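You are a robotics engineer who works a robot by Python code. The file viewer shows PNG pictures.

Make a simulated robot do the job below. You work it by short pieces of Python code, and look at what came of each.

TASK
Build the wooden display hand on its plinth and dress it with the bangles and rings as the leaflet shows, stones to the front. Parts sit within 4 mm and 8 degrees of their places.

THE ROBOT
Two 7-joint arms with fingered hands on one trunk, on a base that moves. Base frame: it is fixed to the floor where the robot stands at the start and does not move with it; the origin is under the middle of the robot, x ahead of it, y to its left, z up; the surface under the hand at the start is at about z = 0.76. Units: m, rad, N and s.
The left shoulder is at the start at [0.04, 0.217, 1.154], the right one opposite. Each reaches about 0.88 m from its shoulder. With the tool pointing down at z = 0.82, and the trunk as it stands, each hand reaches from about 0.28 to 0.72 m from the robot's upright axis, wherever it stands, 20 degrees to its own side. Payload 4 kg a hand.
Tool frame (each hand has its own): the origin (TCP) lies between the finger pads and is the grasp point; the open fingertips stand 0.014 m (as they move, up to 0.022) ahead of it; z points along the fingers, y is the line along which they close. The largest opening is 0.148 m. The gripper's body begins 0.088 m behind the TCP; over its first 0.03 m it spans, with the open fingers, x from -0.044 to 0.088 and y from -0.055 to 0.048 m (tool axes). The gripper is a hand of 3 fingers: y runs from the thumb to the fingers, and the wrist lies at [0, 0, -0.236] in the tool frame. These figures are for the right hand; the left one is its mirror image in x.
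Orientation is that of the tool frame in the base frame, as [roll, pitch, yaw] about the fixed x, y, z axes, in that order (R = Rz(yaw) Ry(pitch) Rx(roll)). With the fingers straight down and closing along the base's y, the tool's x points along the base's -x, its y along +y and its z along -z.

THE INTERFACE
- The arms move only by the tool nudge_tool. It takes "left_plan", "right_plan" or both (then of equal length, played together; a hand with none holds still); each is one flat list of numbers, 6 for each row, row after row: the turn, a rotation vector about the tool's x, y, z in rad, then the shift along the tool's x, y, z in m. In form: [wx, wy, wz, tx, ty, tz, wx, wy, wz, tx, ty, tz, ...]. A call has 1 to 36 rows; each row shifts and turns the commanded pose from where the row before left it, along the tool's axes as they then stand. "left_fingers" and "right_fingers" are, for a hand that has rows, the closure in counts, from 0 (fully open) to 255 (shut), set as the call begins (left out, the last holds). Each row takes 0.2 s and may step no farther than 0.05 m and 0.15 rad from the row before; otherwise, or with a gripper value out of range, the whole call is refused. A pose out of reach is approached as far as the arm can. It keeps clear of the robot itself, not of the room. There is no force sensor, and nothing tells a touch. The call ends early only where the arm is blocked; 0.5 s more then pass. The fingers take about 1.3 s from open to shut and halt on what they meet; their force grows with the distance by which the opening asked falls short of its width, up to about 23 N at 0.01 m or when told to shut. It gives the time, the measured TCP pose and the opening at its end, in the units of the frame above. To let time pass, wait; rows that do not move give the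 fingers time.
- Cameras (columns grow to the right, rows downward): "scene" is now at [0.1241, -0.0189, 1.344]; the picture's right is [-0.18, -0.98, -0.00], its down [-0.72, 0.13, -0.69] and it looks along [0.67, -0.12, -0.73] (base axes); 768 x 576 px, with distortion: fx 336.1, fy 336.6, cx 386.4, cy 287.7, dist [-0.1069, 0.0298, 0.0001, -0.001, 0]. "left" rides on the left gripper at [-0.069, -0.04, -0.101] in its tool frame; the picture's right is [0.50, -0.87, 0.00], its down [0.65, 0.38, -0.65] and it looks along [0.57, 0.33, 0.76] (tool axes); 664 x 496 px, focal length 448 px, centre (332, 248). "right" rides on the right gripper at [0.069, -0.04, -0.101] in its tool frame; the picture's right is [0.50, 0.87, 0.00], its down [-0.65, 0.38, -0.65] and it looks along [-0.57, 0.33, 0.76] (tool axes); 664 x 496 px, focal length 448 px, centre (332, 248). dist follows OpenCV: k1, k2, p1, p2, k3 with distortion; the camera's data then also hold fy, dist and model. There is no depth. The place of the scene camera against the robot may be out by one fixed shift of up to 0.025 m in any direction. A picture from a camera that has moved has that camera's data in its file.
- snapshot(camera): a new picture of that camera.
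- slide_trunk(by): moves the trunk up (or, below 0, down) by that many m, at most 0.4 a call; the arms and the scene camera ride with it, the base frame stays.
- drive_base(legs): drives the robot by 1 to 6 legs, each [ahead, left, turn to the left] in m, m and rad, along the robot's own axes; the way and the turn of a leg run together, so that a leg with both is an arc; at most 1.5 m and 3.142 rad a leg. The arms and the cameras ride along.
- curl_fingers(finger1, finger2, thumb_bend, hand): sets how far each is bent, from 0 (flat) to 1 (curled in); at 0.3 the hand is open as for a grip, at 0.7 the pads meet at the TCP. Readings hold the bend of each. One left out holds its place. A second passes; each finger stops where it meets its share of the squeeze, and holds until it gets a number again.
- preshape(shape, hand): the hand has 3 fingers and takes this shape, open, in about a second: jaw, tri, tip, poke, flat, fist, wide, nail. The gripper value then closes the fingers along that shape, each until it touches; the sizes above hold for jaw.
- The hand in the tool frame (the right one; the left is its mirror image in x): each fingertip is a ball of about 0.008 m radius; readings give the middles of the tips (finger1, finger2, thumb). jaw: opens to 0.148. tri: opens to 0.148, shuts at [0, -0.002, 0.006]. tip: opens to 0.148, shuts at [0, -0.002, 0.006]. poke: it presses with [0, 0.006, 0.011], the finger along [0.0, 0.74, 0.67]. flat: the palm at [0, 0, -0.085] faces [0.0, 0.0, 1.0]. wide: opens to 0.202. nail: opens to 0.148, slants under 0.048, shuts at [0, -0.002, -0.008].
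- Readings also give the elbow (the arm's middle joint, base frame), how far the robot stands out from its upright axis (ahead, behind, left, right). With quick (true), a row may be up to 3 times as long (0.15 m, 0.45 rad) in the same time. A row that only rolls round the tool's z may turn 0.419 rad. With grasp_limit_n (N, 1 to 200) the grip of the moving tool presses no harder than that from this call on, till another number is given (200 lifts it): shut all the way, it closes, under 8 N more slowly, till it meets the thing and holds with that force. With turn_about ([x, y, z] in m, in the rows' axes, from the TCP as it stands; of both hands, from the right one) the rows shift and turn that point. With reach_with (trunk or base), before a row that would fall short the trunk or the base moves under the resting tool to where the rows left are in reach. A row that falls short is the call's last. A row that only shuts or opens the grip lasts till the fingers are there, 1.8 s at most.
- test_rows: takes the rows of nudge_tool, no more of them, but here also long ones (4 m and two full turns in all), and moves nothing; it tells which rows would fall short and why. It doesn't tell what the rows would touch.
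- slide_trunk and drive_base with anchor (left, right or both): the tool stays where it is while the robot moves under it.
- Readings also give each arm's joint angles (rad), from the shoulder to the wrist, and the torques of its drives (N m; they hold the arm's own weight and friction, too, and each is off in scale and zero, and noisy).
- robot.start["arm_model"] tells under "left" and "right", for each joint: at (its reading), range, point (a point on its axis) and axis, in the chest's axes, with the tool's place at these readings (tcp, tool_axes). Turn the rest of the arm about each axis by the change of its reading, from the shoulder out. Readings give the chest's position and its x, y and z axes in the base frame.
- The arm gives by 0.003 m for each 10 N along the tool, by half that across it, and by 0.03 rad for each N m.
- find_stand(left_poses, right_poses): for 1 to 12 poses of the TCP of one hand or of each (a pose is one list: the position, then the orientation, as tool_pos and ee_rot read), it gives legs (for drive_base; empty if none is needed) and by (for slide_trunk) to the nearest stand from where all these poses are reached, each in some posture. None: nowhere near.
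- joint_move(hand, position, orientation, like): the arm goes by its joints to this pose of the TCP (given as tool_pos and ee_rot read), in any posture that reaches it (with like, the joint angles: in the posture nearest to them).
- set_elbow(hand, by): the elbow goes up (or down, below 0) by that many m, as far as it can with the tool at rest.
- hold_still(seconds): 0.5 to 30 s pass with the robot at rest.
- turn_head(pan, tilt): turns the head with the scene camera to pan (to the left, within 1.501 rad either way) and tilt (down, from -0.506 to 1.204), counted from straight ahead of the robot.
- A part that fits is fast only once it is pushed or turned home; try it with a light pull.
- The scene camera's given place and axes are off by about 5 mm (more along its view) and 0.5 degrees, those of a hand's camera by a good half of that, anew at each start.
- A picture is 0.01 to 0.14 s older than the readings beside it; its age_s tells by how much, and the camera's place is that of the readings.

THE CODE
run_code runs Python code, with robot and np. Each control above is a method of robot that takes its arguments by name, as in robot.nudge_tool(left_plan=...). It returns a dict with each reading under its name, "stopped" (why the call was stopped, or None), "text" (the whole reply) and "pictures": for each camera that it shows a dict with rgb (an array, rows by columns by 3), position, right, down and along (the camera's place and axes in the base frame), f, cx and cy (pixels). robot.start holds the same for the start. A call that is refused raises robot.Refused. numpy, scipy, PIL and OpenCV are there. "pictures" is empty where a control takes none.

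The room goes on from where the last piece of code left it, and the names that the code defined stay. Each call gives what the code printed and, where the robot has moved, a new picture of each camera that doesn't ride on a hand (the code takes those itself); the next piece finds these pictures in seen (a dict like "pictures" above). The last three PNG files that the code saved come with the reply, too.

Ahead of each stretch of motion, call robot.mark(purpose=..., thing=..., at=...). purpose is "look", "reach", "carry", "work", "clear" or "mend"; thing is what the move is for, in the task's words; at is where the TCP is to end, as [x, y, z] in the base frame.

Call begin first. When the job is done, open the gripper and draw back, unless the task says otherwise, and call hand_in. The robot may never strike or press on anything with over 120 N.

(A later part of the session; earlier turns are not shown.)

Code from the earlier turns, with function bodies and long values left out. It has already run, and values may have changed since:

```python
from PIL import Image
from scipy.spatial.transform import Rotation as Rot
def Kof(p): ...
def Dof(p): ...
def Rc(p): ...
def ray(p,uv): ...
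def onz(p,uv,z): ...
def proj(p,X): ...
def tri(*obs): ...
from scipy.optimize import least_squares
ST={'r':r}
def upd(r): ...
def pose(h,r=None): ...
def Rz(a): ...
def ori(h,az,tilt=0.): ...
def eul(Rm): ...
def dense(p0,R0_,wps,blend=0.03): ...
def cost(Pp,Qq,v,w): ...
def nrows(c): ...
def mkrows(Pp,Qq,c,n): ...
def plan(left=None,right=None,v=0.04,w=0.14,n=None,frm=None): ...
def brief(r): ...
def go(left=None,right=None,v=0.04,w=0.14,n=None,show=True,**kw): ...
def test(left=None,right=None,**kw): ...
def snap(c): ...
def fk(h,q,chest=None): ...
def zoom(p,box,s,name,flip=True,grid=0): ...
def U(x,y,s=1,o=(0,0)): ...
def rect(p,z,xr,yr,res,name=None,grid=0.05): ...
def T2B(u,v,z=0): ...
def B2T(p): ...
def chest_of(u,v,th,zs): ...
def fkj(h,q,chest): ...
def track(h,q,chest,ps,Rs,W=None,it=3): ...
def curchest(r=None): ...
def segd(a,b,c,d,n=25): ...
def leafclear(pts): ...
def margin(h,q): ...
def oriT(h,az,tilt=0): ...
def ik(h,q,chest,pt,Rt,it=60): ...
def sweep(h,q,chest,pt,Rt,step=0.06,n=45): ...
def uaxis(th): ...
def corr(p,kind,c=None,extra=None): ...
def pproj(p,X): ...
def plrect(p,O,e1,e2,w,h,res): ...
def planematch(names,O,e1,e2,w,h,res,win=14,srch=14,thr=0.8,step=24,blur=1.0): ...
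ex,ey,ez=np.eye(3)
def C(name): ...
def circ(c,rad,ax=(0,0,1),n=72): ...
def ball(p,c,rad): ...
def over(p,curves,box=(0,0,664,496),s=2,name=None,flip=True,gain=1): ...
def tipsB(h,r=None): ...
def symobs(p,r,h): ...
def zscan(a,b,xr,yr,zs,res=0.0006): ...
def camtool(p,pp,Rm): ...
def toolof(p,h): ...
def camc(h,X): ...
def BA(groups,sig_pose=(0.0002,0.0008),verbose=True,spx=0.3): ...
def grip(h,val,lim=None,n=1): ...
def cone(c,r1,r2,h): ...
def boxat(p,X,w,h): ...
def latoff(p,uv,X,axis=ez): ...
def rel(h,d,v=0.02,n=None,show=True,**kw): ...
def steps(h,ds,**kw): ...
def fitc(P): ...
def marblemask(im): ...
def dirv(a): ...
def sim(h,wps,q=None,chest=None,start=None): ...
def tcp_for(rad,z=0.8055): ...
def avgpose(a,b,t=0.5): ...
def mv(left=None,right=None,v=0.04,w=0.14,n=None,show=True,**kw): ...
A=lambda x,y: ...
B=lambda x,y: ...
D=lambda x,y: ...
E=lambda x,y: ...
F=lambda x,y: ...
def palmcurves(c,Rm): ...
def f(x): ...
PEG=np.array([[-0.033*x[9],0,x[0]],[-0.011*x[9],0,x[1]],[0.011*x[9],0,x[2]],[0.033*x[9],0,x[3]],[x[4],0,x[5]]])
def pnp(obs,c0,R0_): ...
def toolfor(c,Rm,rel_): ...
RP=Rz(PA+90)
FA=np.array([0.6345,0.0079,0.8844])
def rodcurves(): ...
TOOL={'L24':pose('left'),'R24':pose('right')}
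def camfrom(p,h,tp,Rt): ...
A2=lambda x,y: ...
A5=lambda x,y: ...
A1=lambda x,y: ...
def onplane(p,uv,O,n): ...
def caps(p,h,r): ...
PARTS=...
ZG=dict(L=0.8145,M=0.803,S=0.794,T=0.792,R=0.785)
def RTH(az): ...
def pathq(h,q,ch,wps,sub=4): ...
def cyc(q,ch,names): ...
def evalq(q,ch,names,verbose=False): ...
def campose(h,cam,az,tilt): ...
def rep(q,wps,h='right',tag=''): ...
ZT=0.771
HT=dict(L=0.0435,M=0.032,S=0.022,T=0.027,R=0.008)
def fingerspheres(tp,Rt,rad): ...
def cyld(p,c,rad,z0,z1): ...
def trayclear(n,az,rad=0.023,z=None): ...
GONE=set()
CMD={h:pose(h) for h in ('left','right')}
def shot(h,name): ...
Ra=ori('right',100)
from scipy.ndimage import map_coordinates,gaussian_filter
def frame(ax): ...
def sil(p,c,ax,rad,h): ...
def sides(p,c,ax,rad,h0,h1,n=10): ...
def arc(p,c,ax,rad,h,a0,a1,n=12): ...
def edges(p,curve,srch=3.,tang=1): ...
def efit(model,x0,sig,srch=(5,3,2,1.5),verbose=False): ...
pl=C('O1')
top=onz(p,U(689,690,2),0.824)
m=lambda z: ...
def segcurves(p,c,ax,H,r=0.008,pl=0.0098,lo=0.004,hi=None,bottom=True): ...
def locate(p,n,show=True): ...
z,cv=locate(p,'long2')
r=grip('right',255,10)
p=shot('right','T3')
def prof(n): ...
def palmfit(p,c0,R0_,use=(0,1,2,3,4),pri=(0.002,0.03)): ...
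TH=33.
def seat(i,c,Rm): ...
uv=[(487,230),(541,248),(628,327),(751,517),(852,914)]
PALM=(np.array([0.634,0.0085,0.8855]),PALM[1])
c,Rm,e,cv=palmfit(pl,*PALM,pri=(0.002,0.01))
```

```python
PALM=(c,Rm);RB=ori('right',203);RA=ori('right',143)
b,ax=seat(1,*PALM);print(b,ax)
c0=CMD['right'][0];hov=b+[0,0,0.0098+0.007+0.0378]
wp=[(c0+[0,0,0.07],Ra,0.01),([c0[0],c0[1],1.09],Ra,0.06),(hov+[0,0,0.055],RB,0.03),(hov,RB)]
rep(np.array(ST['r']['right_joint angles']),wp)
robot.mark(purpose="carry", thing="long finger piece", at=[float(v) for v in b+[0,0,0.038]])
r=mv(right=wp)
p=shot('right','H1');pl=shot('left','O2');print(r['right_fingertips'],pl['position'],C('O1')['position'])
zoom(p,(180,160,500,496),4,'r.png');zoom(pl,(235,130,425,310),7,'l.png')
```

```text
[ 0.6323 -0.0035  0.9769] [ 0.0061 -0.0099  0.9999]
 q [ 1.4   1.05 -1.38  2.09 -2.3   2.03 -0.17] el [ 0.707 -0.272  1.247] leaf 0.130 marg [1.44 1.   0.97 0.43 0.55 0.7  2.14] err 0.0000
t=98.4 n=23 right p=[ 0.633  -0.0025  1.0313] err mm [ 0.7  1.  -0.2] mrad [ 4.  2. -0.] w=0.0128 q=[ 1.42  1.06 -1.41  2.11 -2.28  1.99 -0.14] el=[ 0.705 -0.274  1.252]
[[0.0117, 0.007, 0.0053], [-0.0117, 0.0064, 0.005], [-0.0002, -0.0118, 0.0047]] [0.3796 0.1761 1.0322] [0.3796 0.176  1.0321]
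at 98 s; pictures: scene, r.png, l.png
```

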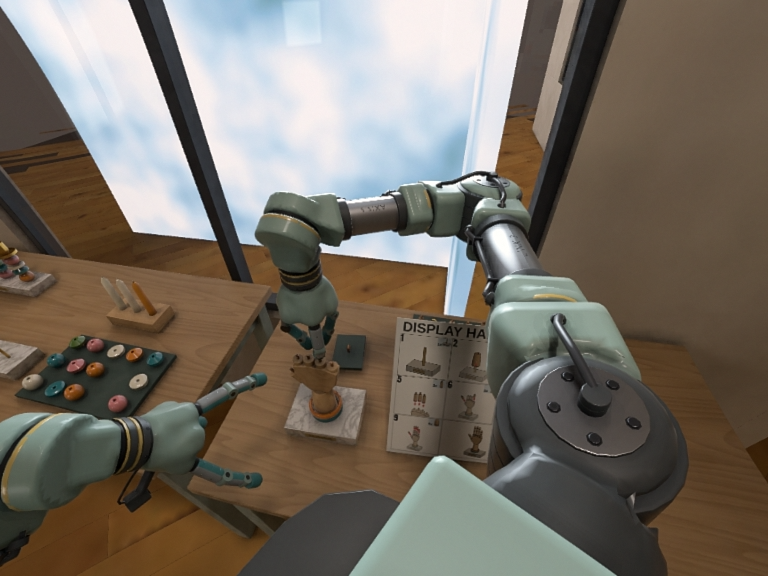

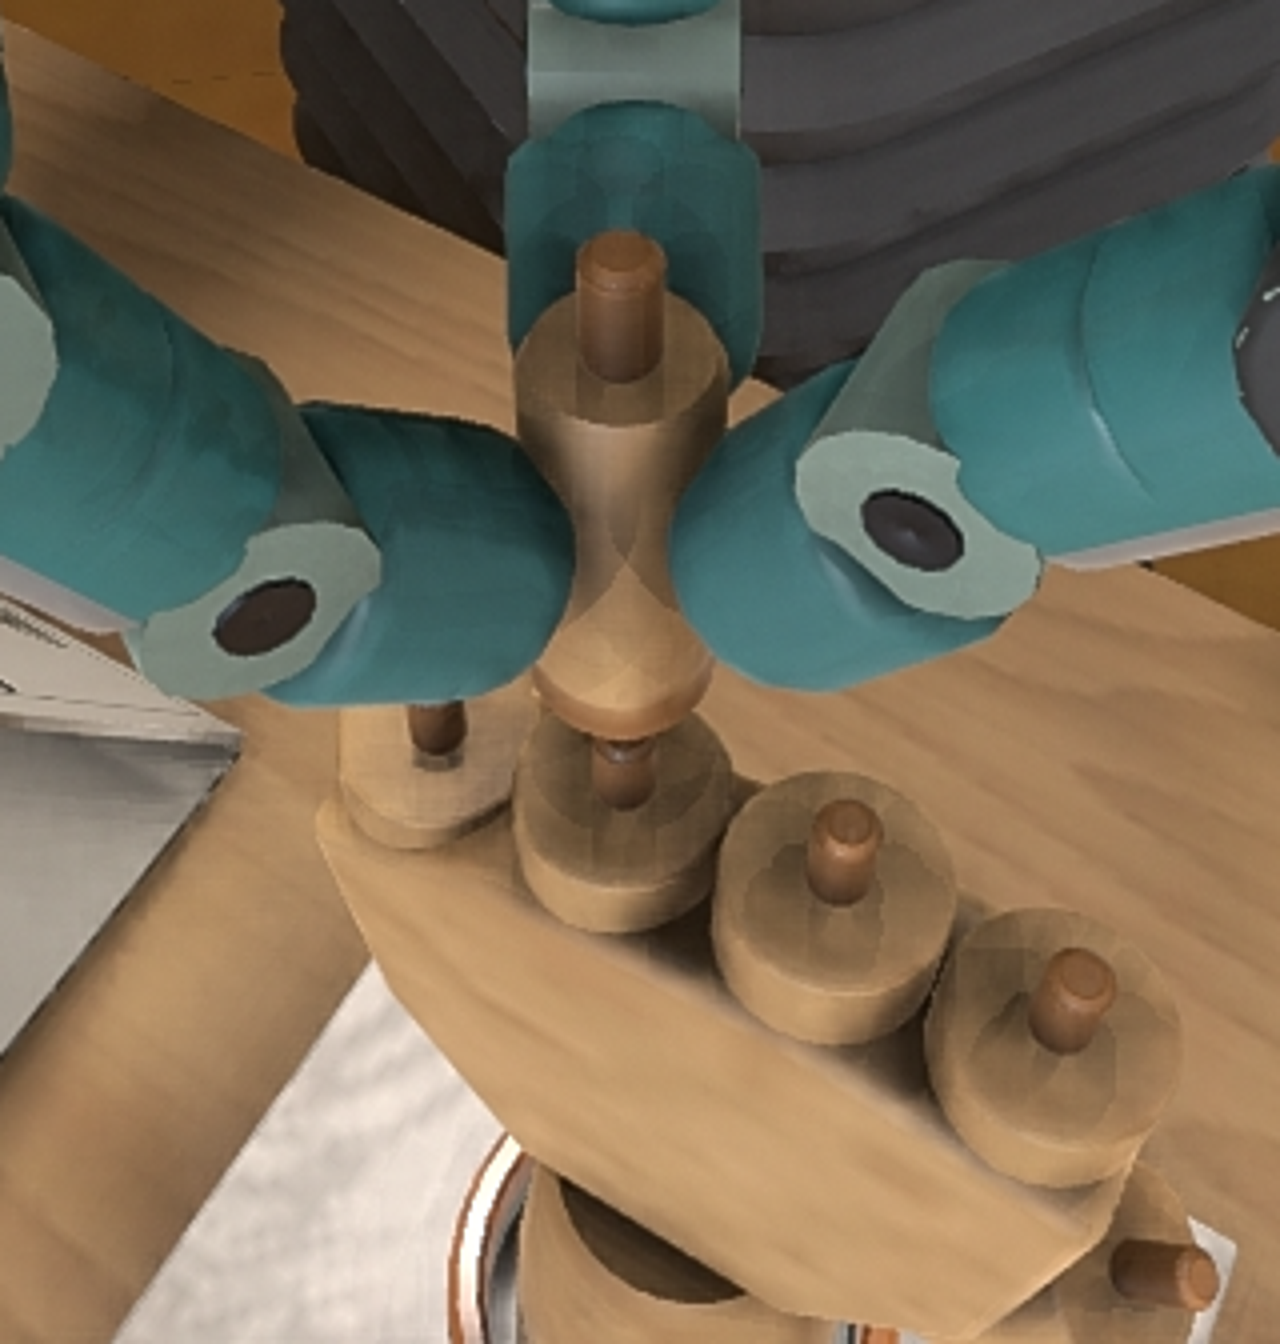

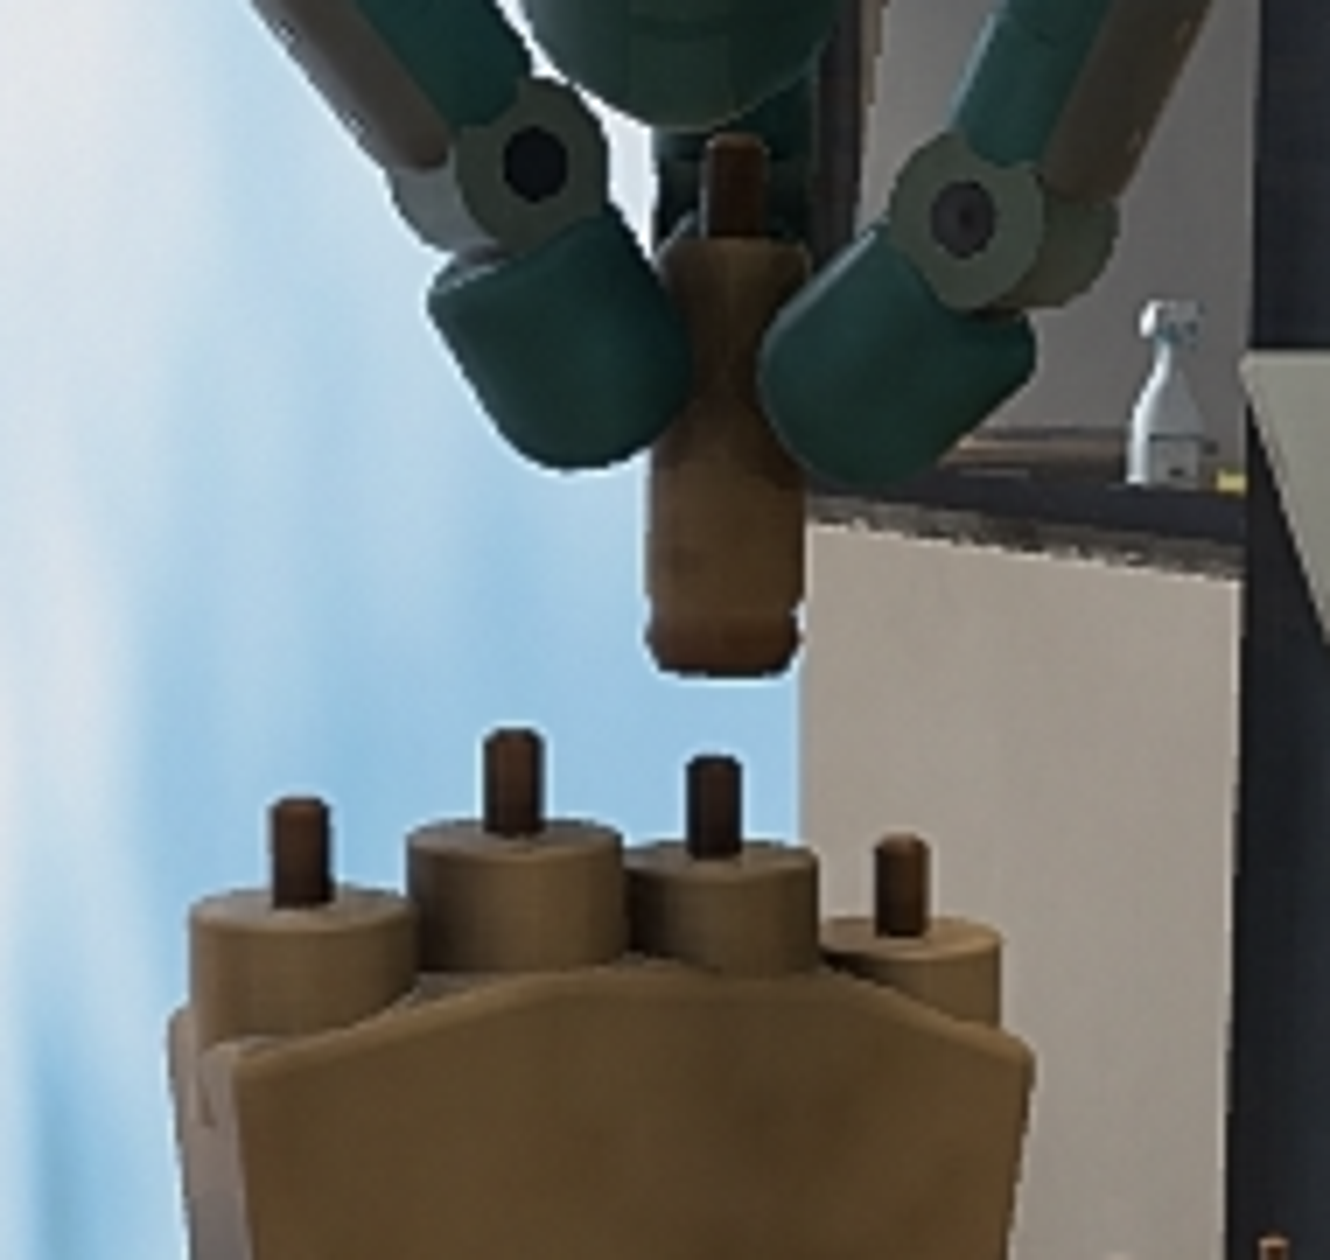

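```python
def shifted(p,d):
    q=dict(p);edges(p,np.array([[0.6,0,1.],[0.61,0,1.]]));q['_g']=p['_g'];q['position']=p['position']+d;return q
def tilted(ax,a,b):
    u=np.cross(ax,ex);u/=np.linalg.norm(u);v=np.cross(ax,u);w=ax+a*u+b*v;return w/np.linalg.norm(w)
def pegO(p,b,ax,top=True,h1=0.008): return sides(p,b,ax,0.003,0.0015,h1,6)+([arc(p,b,ax,0.002,0.0099,120,240,4)] if top else [])
def heldO(p,c,ax,k,below):
    H=HT[k]
    if k=='T': return sides(p,c,ax,0.0077,0.003,0.005,5)+[arc(p,c,ax,0.0056,0.0,-50,50,6)]+sides(p,c,ax,0.0079,0.008,max(0.0085,below),3)
    return sides(p,c,ax,0.0077,0.003,0.005,4)+sides(p,c,ax,0.0079,0.008,max(0.0085,below),8)+[arc(p,c,ax,0.0056,0.0,-50,50,6)]
def heldR(p,c,ax,k):
    H=HT[k]
    if k=='T': return [arc(p,c,ax,0.0075,0.001,-30,30,6)]+tiptop(p,c,ax)
    return [arc(p,c,ax,0.0071,H-0.0003,105,150,5),arc(p,c,ax,0.0071,H-0.0003,210,255,5),arc(p,c,ax,0.003,H,-70,70,8)]+sides(p,c,ax,0.003,H+0.001,H+0.0083,5)+[arc(p,c,ax,0.0027,H+0.0093,120,240,6),arc(p,c,ax,0.0075,0.001,*((-60,60,10) if k=='L' else (-35,35,6)))]+sides(p,c,ax,0.0079,H-0.003,H-0.0015,2)
def align(pr,po,k,b,ax,c0,rim=0.0105,name='a.png',pegvis=0.004,extra=None,below=None):
    "k: kind of the held piece; b,ax: seat; c0: guess of the piece's bottom"
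    below=below or dict(L=0.018,M=0.011,S=0.008,T=0.008)[k]
    shifted(pr,0)
    def m(z):
        c=c0+z[:3];a=tilted(ax,z[3],z[4]);bb=b+z[5:8];q=dict(pr);q['position']=pr['position']+z[8:11]
        o=heldO(po,c,a,k,below)+pegO(po,bb,ax)
        rr=heldR(q,c,a,k)+[arc(q,bb,ax,0.003,0,-80,80,8),arc(q,bb,ax,rim-0.0003,0,-70,70,12)]+(sides(q,bb,ax,0.003,0.0005,pegvis,4) if pegvis else [])
        if extra: rr+=extra(q,z[5:8])
        return [(po,cv) for cv in o]+[(q,cv) for cv in rr]
    z,e=efit(m,np.zeros(11),[0.003]*3+[0.04]*2+[0.0007]*3+[0.001]*3,srch=(6,4,2.5,1.5,1.5))
    c=c0+z[:3];a=tilted(ax,z[3],z[4]);bb=b+z[5:8];d=c-bb;hgt=d@ax;lat=d-hgt*ax
    print('offset mm',np.round(lat*1000,2),'bottom over seat %.1f'%(hgt*1000),'tilt deg',np.round(np.degrees(a-ax),1),'seat shift',np.round(z[5:8]*1000,1),'cam',np.round(z[8:]*1000,1),'res %.2f'%e)
    M=m(z);q=M[-1][0];mid=bb+ax*0.02
    i1=over(po,[(cv,1) for p_,cv in M if p_ is po],boxat(po,mid+ax*0.005,90,112),8,gain=1.5);i2=over(q,[(cv,1) for p_,cv in M if p_ is q],boxat(q,c+ax*0.013,150,224),4,gain=1.2)
    if name: Image.fromarray(np.hstack([i1,i2])).save(name)
    return dict(c=c,a=a,b=bb,lat=lat,h=hgt)
def nbr(idx): 
    return lambda q,d:[cv for i in idx for bb,aa in [seat(i,*PALM)] for cv in sides(q,bb+d,aa,0.003,0.001,0.008,4)+[arc(q,bb+d,aa,0.003,0,-70,70,6),arc(q,bb+d,aa,0.0027,0.0093,120,240,5)]]
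al=align(p,pl,'L',b,ax,TOOL['H1'][0]-[0,0,0.0375],extra=nbr([2,3]))
print(al['c']-TOOL['H1'][0])
```

```text
offset mm [-1.07 -0.65  0.  ] bottom over seat 18.6 tilt deg [0.  0.1 0. ] seat shift [ 0.7 -0.2  0.2] cam [-0.6 -0.4  0.8] res 0.24
[-0.0004 -0.0011 -0.0348]
at 98 s; pictures: a.png
```

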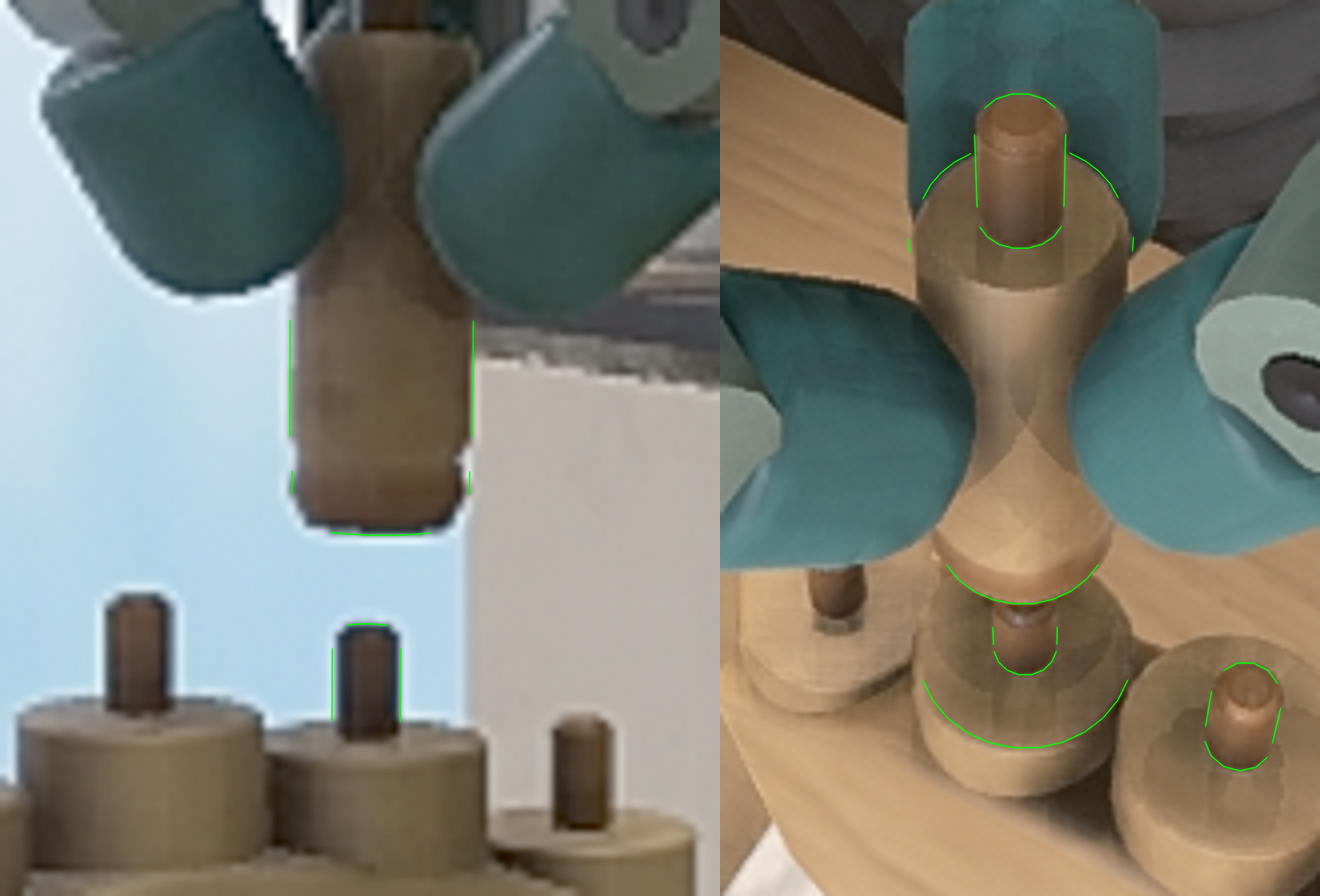

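```python
def step(d,n=3,**kw): return mv(right=[(CMD['right'][0]+np.array(d),None)],n=n,**kw)
d=-al['lat']-ax*(al['h']-0.0115);r=step(d)
p=shot('right','H2');pl=shot('left','O3')
al=align(p,pl,'L',b,ax,al['c']+d,extra=nbr([2,3]),pegvis=0)
```

```text
t=99.3 n=3 right p=[ 0.6325 -0.0022  1.0253] err mm [-0.8  0.6  0.9] mrad [ 4.  2. -0.] w=0.0127 q=[ 1.4   1.06 -1.41  2.1  -2.29  1.97 -0.13] el=[ 0.703 -0.279  1.252]
offset mm [-0.22  0.45  0.01] bottom over seat 12.3 tilt deg [-0.7 -0.3 -0. ] seat shift [ 0.5 -0.2  0. ] cam [ 0.3 -0.1  1.3] res 0.28
at 99 s; pictures: scene, a.png
```

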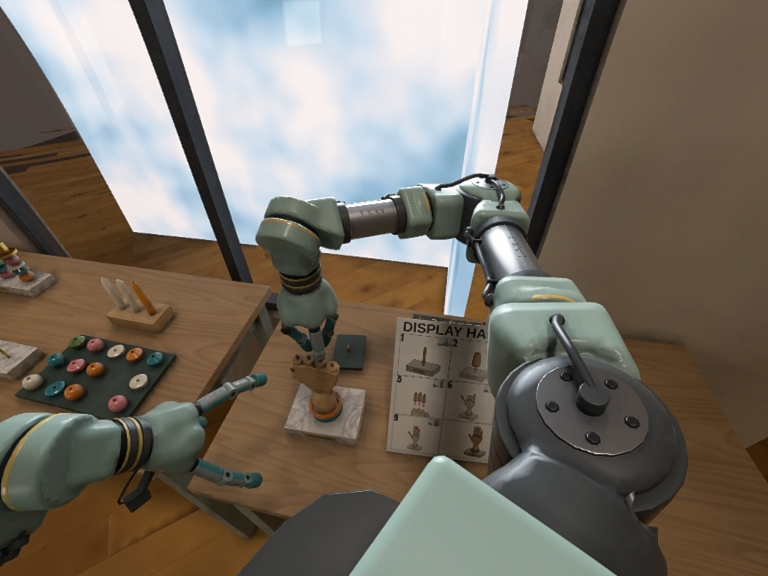

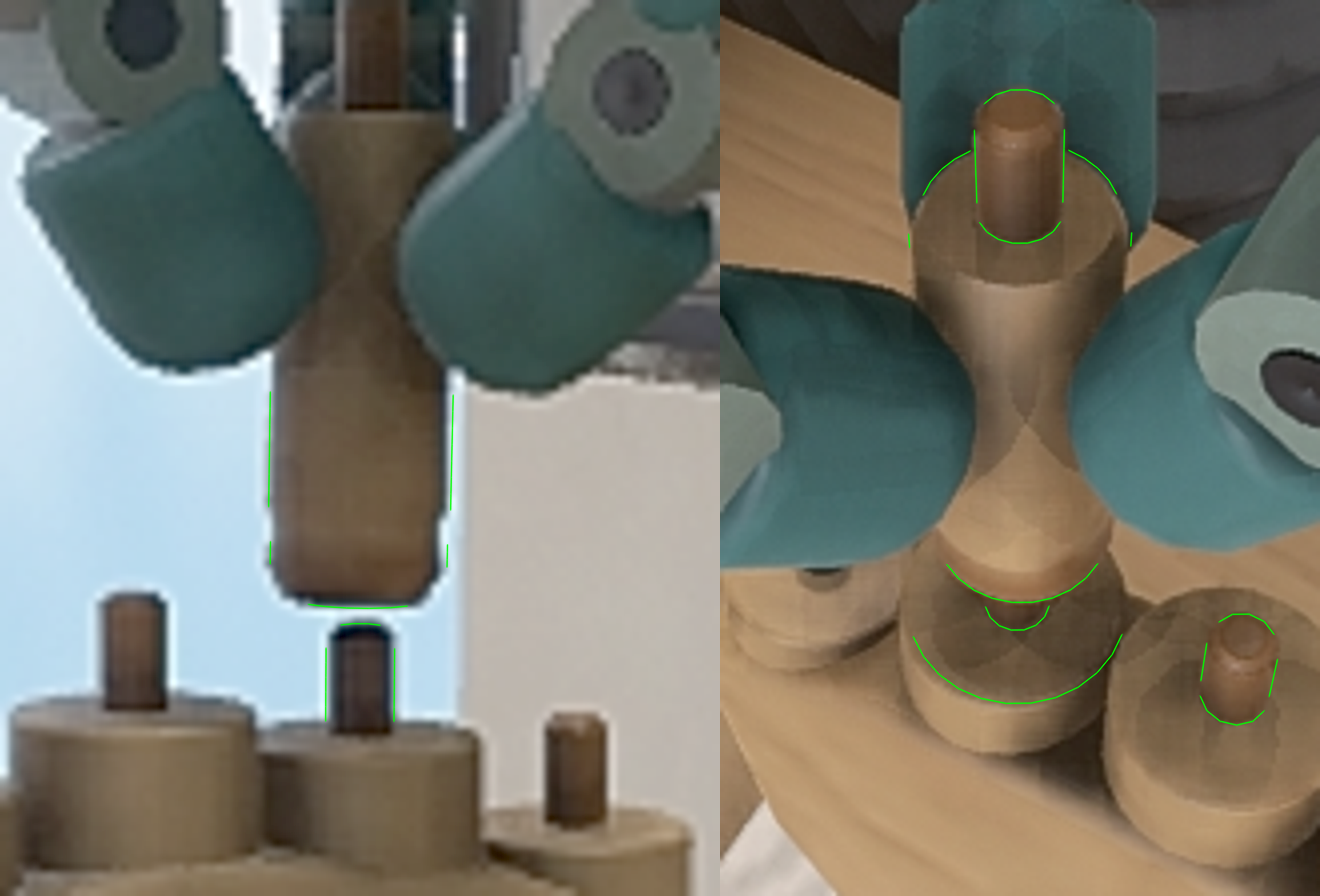

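```python
print(ST['r']['right_joint torques'])
c0=CMD['right'][0];r=mv(right=[(c0-al['lat']-ax*0.002,None,0.0005),(c0-al['lat']-ax*(al['h']+0.0005),None)],n=6);print(r['right_joint torques'],r['right_fingertips'])
p=shot('right','H3');pl=shot('left','O4')
def both(pr,po,X,name='a.png',Xr=None):
    i1=over(po,[],boxat(po,X,100,112),8,gain=1.5);i2=over(pr,[],boxat(pr,X if Xr is None else Xr,170,224),4,gain=1.2);Image.fromarray(np.hstack([i1,i2])).save(name)
both(p,pl,b+ax*0.022)
```

```text
[11.9, 2.34, 7.36, 0.52, -0.13, 0.02, 0.0]
t=100.7 n=6 right p=[ 0.6316 -0.002   1.0126] err mm [-1.8  1.1  1.1] mrad [ 7.  2. -0.] w=0.0127 q=[ 1.37  1.06 -1.42  2.1  -2.31  1.94 -0.12] el=[ 0.705 -0.275  1.246]
[10.66, 1.49, 6.16, 0.31, 0.0, -0.02, -0.08] [[0.012, 0.0073, 0.0053], [-0.011, 0.0067, 0.0049], [-0.0002, -0.0118, 0.0047]]
at 101 s; pictures: scene, a.png
```

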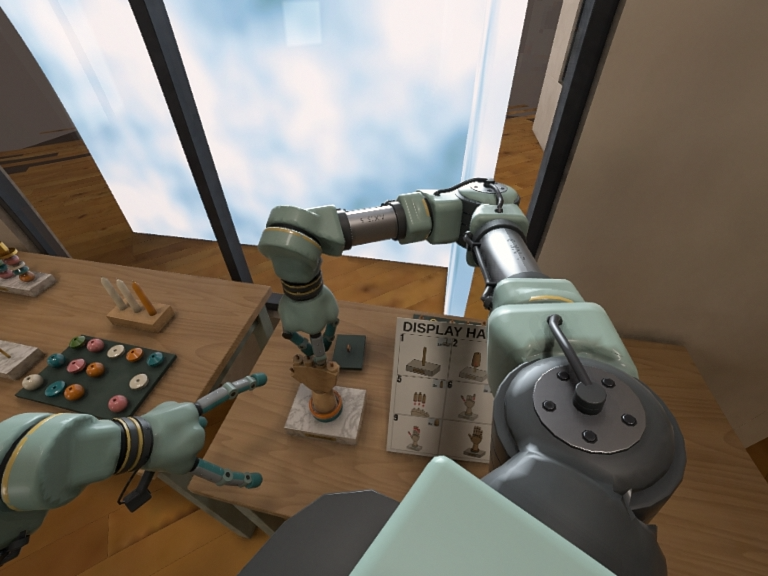

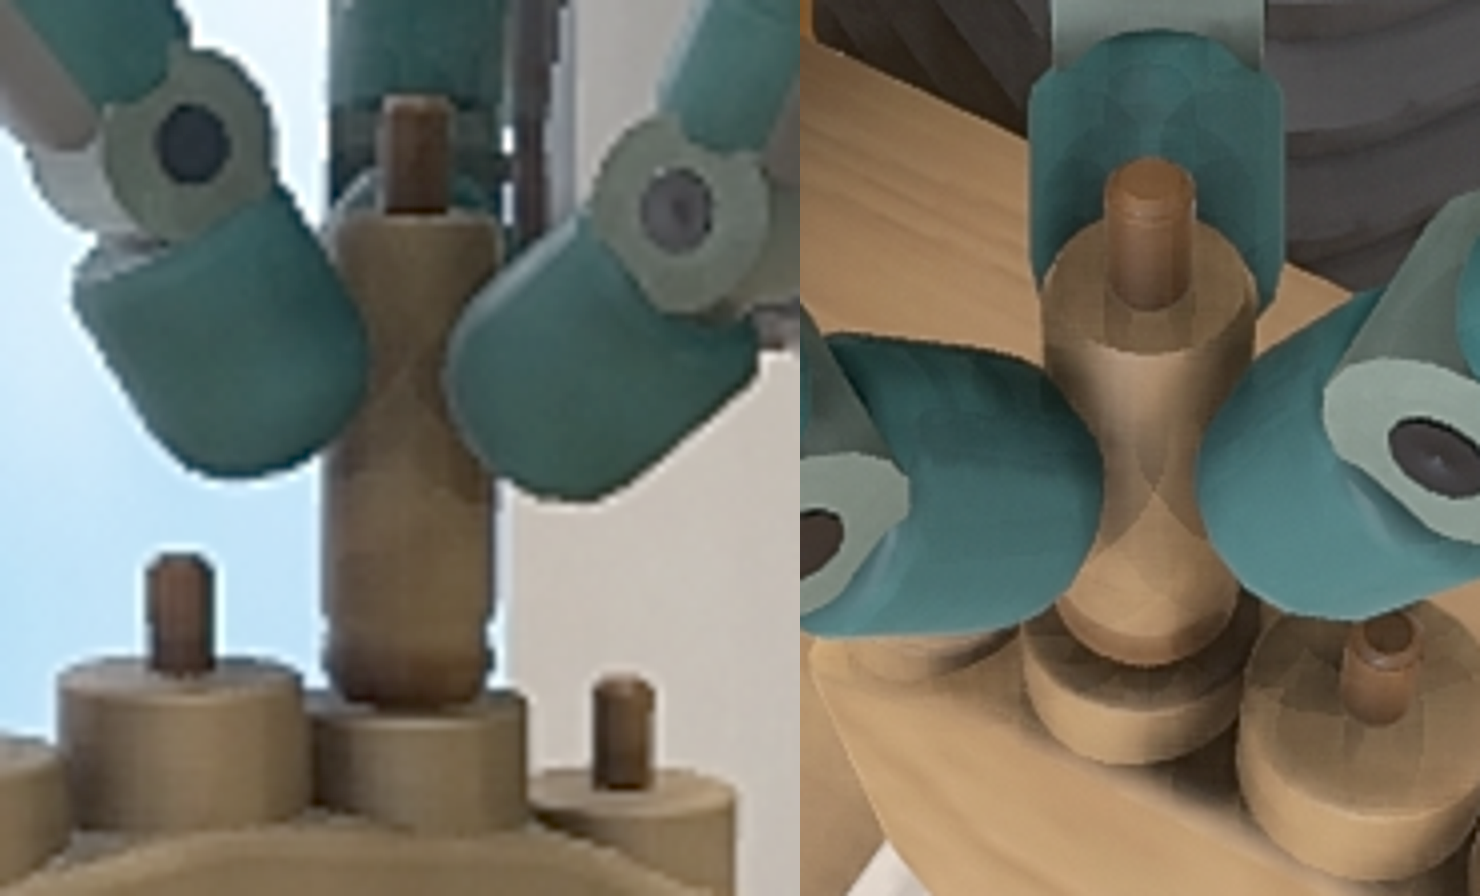

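```python
robot.mark(purpose="clear", thing="long finger piece", at=[0.632,-0.003,1.07])
r=grip('right',203)
p=shot('right','H4');pl=shot('left','O5');both(p,pl,b+ax*0.022)
GONE.add('long2');ZG['L']=0.8125
def opts(n,lo=40,hi=170,st=10,**kw): print(n,[(az,round(float(trayclear(n,az,**kw)[0])*1000,1),trayclear(n,az,**kw)[1]) for az in range(lo,hi,st)])
opts('long1')
def out_wp(n,az,zh=0.86,zt=1.09,up=None):
    x,y,k=PARTS[n];c0,R0_=CMD['right'];Ra=ori('right',az)
    return [(c0+(-R0_[:,2])*(up or 0.035),R0_,0.01),([c0[0]+0.01,c0[1]-0.01,max(zt,c0[2]+0.06)],R0_,0.03),([x,y,zt],Ra,0.06),([x,y,zh],Ra)]
def curq(): return np.array(ST['r']['right_joint angles'])
for az in (80,140): 
    q=rep(curq(),out_wp('long1',az,0.8125),tag=az)
```

```text
t 101.9 None right p [0.6325, -0.0008, 1.0113] w 0.0305 [[0.0203, 0.0106, 0.0057], [-0.0187, 0.0113, 0.0062], [0.0006, -0.0224, 0.006]]
long1 [(40, 3.0, 'tipE'), (50, 3.0, 'tipE'), (60, 3.6, 'tipE'), (70, 6.0, 'tipE'), (80, 6.8, 'tipB'), (90, 4.7, 'med4'), (100, 0.6, 'med4'), (110, -2.3, 'med4'), (120, -1.1, 'med4'), (130, 3.1, 'med4'), (140, 6.0, 'tipE'), (150, 3.6, 'tipE'), (160, 3.0, 'tipE')]
80 q [ 1.08  1.41 -1.85  1.25 -1.63  0.96  1.14] el [ 0.668 -0.408  1.232] leaf 0.134 marg [1.42 0.91 0.72 0.41 0.56 0.72 1.85] err 0.0000
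140 q [ 1.13  1.4  -1.91  1.25 -1.61  0.95  0.1 ] el [ 0.669 -0.407  1.234] leaf 0.134 marg [1.41 0.91 0.65 0.41 0.56 0.74 2.74] err 0.0000
at 102 s; pictures: scene, a.png
```

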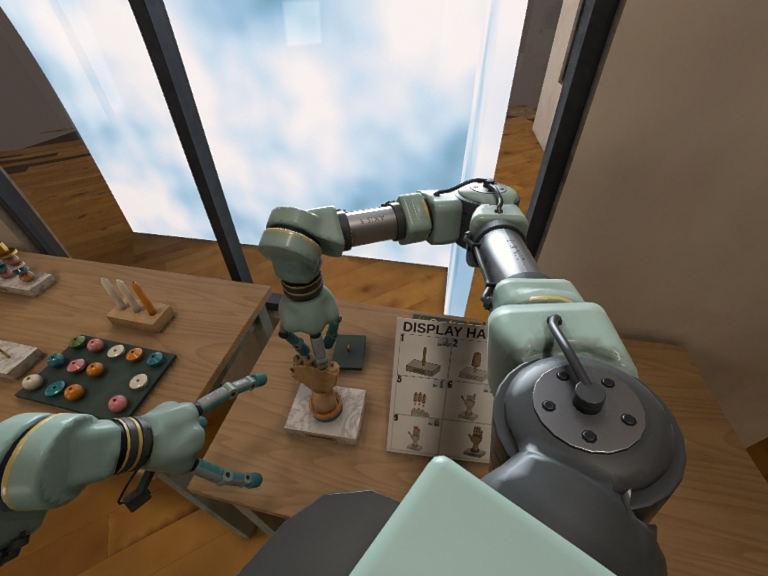

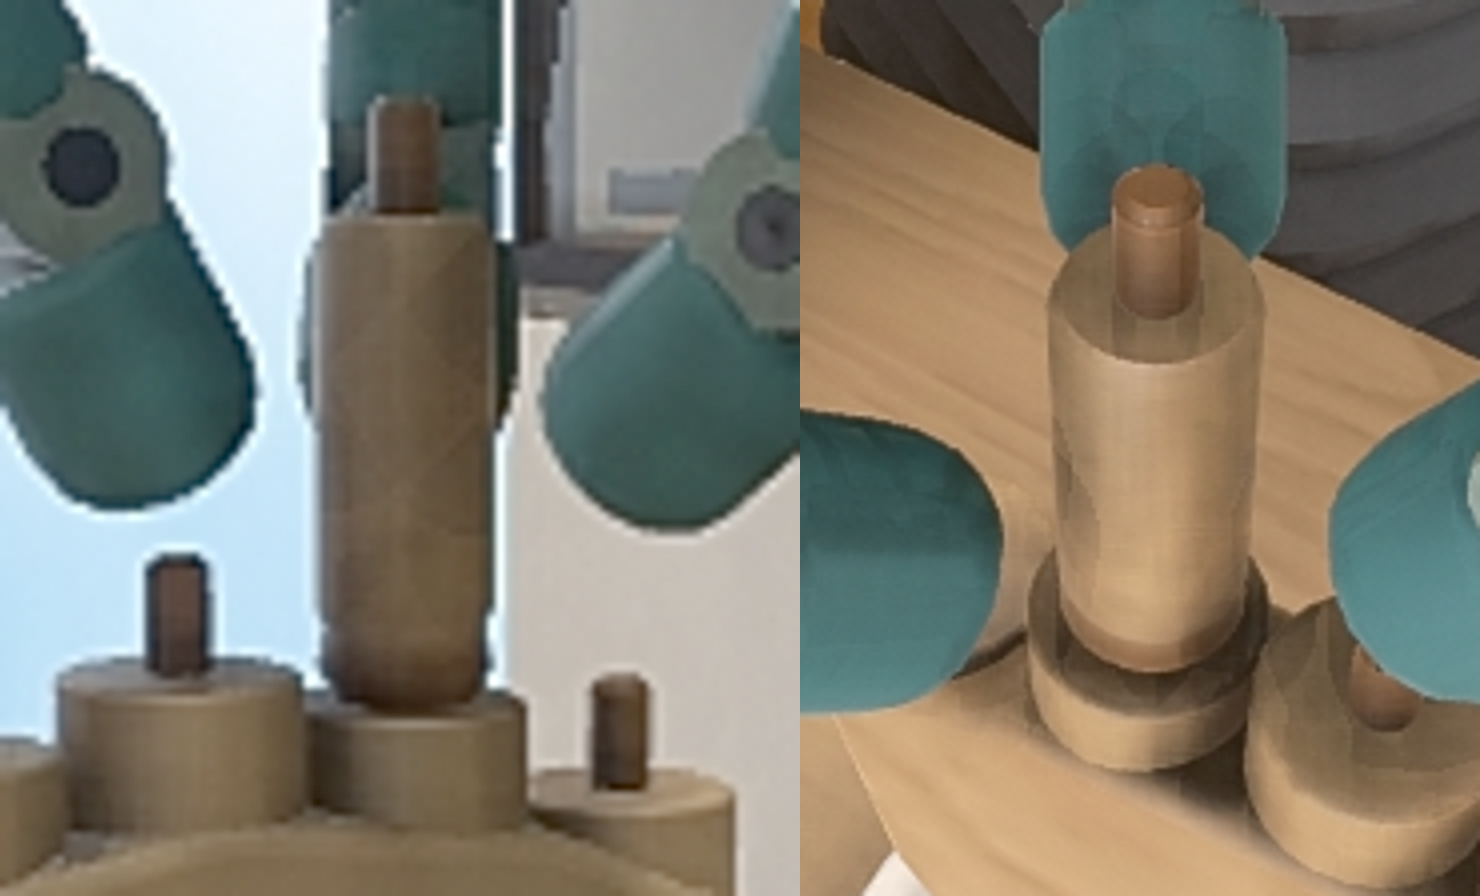

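```python
def peglocate(p,n,uv=None):
    x,y,k=PARTS[n];H=HT[k]
    m=lambda z:[(p,cv) for cv in [arc(p,np.array([z[0],z[1],ZT]),ez,0.003,H,-70,70,8),arc(p,np.array([z[0],z[1],ZT]),ez,0.0027,H+0.0093,120,240,6)]+sides(p,np.array([z[0],z[1],ZT]),ez,0.003,H+0.001,H+0.0083,5)+sides(p,np.array([z[0],z[1],ZT]),ez,0.0079,H-0.01,H-0.002,5)]
    z,e=efit(m,[x,y],[0.003,0.003],srch=(7,4,2,1.5));print(n,z,'%.2f'%e);return z
z=peglocate(C('T2'),'long1');PARTS['long1']=(z[0],z[1],'L')
NAME=dict(L='long finger piece',M='medium finger piece',S='short finger piece',T='fingertip',R='ring')
cnt=[10]
def nm(s): cnt[0]+=1;return s+str(cnt[0])
def fetch(n,az,fingers=203,zh=None,wp=None):
    x,y,k=PARTS[n];wp=wp or out_wp(n,az,zh or ZG[k],up=0.045)
    robot.mark(purpose="reach", thing=NAME[k], at=[float(x),float(y),ZG[k]])
    rep(curq(),wp,tag='pred');r=mv(right=wp,right_fingers=fingers);return look(n)
def look(n):
    N=nm('T');p=shot('right',N);k=PARTS[n][2];tp,Rt=TOOL[N]
    if k in 'LMS': z,cv=locate(p,n)
    elif k=='T': z,cv=loctip(p,n)
    else: z,cv=locring(p,n)
    g=tp+Rt[:,2]*0.006;d=np.array(z[:2])-g[:2];print(N,'part minus grip mm',np.round(d*1000,1),'tcp z %.4f'%tp[2])
    over(p,[(c_,1) for c_ in cv],(150,120,520,460),3,'r.png',gain=1.2);return d,tp
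d,tp=fetch('long1',138)
```

```text
long1 [ 0.8453 -0.2952] 0.21
pred q [ 1.13  1.4  -1.91  1.26 -1.62  0.95  0.14] el [ 0.669 -0.407  1.234] leaf 0.134 marg [1.41 0.91 0.66 0.41 0.56 0.74 2.75] err 0.0000
t=106.3 n=20 right p=[ 0.844  -0.2974  0.8104] err mm [-1.3 -2.2 -2.1] mrad [ 3.  1. -2.] w=0.0310 q=[ 1.08  1.42 -1.86  1.29 -1.65  0.95  0.17] el=[ 0.67  -0.413  1.234]
long1 [ 0.8431 -0.295   0.0001 -0.0033] res 0.30
T11 part minus grip mm [-1.1  2. ] tcp z 0.8106
at 106 s; pictures: scene, r.png
```

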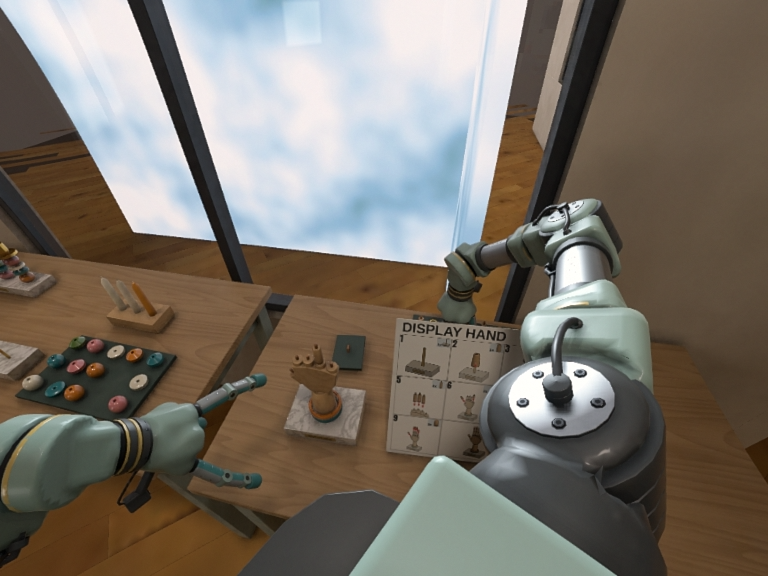

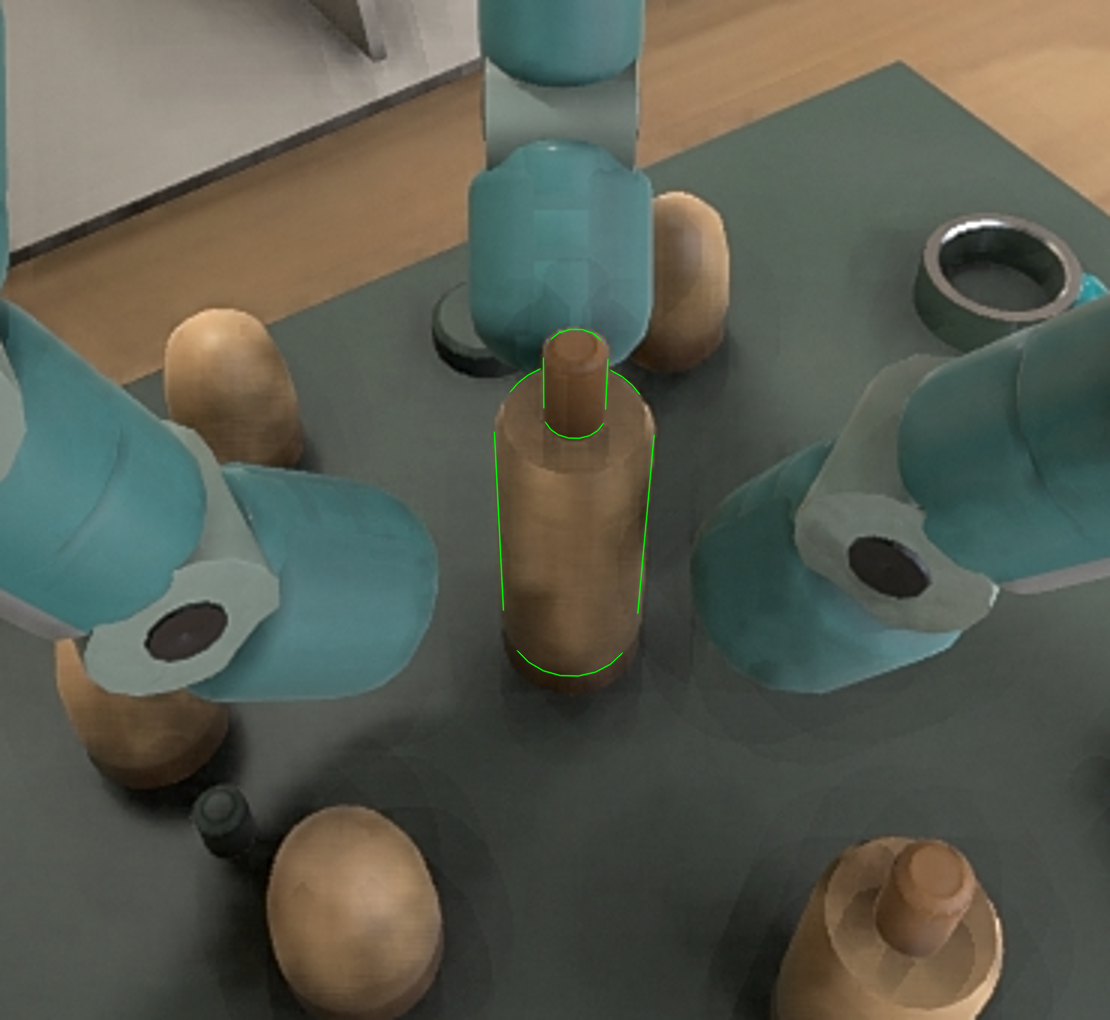

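```python
def locate(p,n):
    x,y,k=PARTS[n]
    m1=lambda z:[(p,cv) for cv in segcurves(p,np.array([z[0],z[1],ZT]),ez,HT[k],bottom=False,lo=0.008)]
    z,e=efit(m1,[x,y],[0.003,0.003],srch=(8,4,2))
    m=lambda z:[(p,cv) for cv in segcurves(p,np.array([z[0],z[1],ZT+z[2]]),ez,HT[k],lo=0.008)]
    z,e=efit(m,[z[0],z[1],0],[0.003,0.003,0.0004],srch=(1.5,1.5));print(n,z,'res %.2f'%e)
    return z,[cv for _,cv in m(z)]
d,tp=look('long1')
```

```text
long1 [ 0.8446 -0.2964 -0.0008] res 0.33
T12 part minus grip mm [0.4 0.7] tcp z 0.8106
at 106 s; pictures: r.png
```

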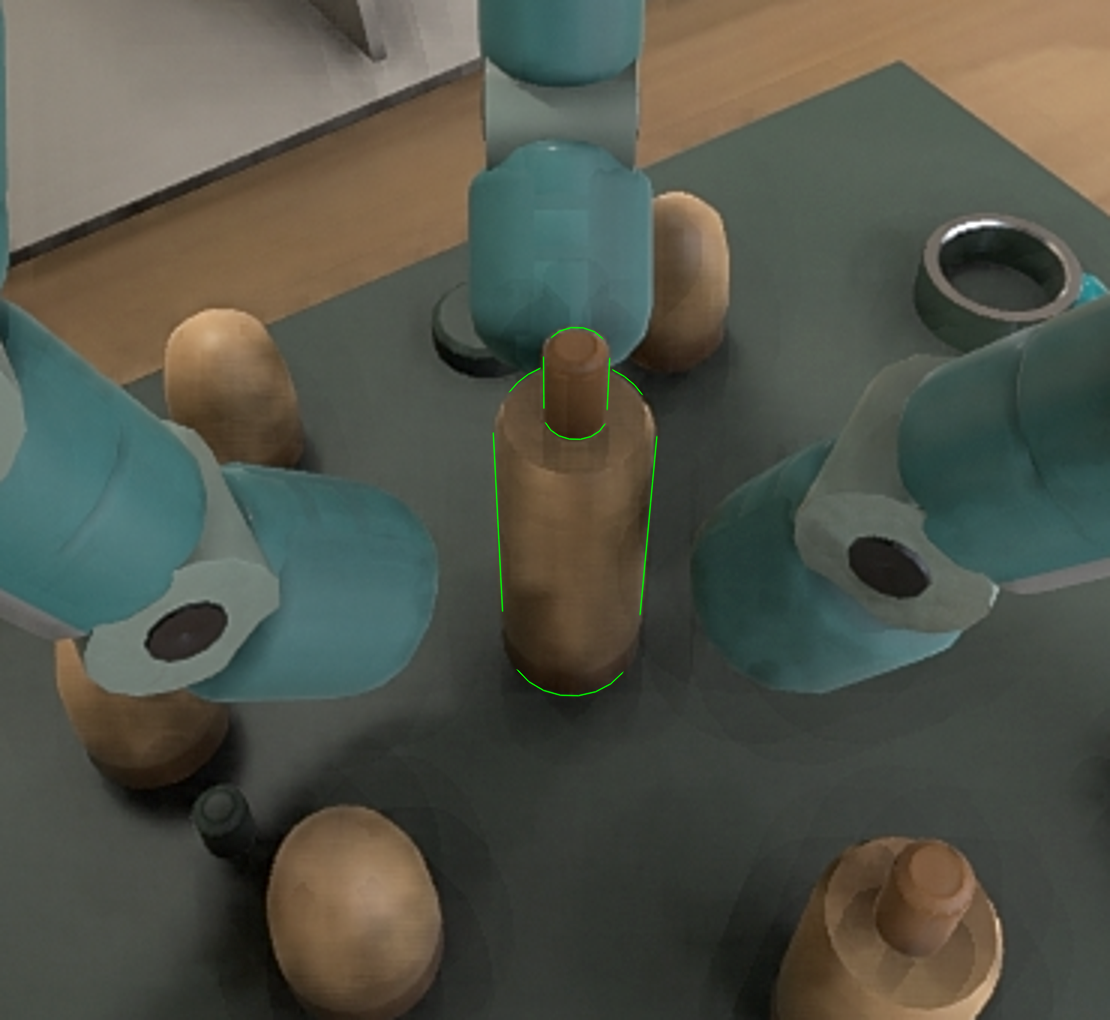

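```python
OFFP=np.array([0.0012,0.0002,0.0])
def carry(k,b,ax,Rt,drop,h=0.0135,zt=1.09,high=0.06,off=None):
    "drop: how far the piece's bottom hangs below the TCP"
    c0,R0_=CMD['right'];hov=b+ax*(h+drop)+(OFFP if off is None else off);zt=max(zt,1.022+0.03+drop)
    via=hov+ax*high;via[2]=max(via[2],zt) if ax[2]>0.95 else via[2]
    wp=[(c0+[0,0,0.065],R0_,0.01),([c0[0],c0[1],zt],R0_,0.06),(via,Rt,0.025),(hov,Rt)]
    robot.mark(purpose="carry", thing=NAME[k], at=[float(v) for v in b+ax*drop]);rep(curq(),wp,tag='pred');return mv(right=wp)
def measure(k,b,ax,drop,**kw):
    N=nm('H');pr=shot('right',N);po=shot('left',nm('O'));tp,Rt=TOOL[N];ST['pics']=(pr,po)
    al=align(pr,po,k,b,ax,tp+Rt[:,2]*drop,**kw);print('drop %.4f'%((al['c']-tp)@Rt[:,2]),'cmd offset',np.round((CMD['right'][0]-al['lat']-ax*(al['h']+drop)-b)*1000,1));return al
r=grip('right',255,10)
b,ax=seat(2,*PALM);r=carry('L',b,ax,RB,0.0368)
al=measure('L',b,ax,0.0368,extra=nbr([3]),pegvis=0)
```

```text
t 107.7 None right p [0.8443, -0.2974, 0.8106] w 0.0135 [[0.0126, 0.0054, 0.0049], [-0.0112, 0.0065, 0.0056], [0.0003, -0.0133, 0.0046]]
pred q [ 1.39  0.99 -1.39  2.01 -2.32  2.02 -0.18] el [ 0.708 -0.252  1.249] leaf 0.134 marg [1.43 0.91 0.71 0.49 0.55 0.71 2.77] err 0.0000
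t=112.3 n=21 right p=[0.6353 0.0187 1.0314] err mm [-1.3  0.8  0.2] mrad [ 0. -1. -4.] w=0.0134 q=[ 1.36  0.99 -1.33  2.04 -2.35  2.07 -0.19] el=[ 0.704 -0.251  1.241]
offset mm [0.   0.38 0.  ] bottom over seat 14.9 tilt deg [ 0.5 -0.4 -0. ] seat shift [0.6 0.1 0.1] cam [0.5 0.  2. ] res 0.27
drop 0.0354 cmd offset [ 1.2 -0.2 -1.4]
at 112 s; pictures: scene, a.png
```

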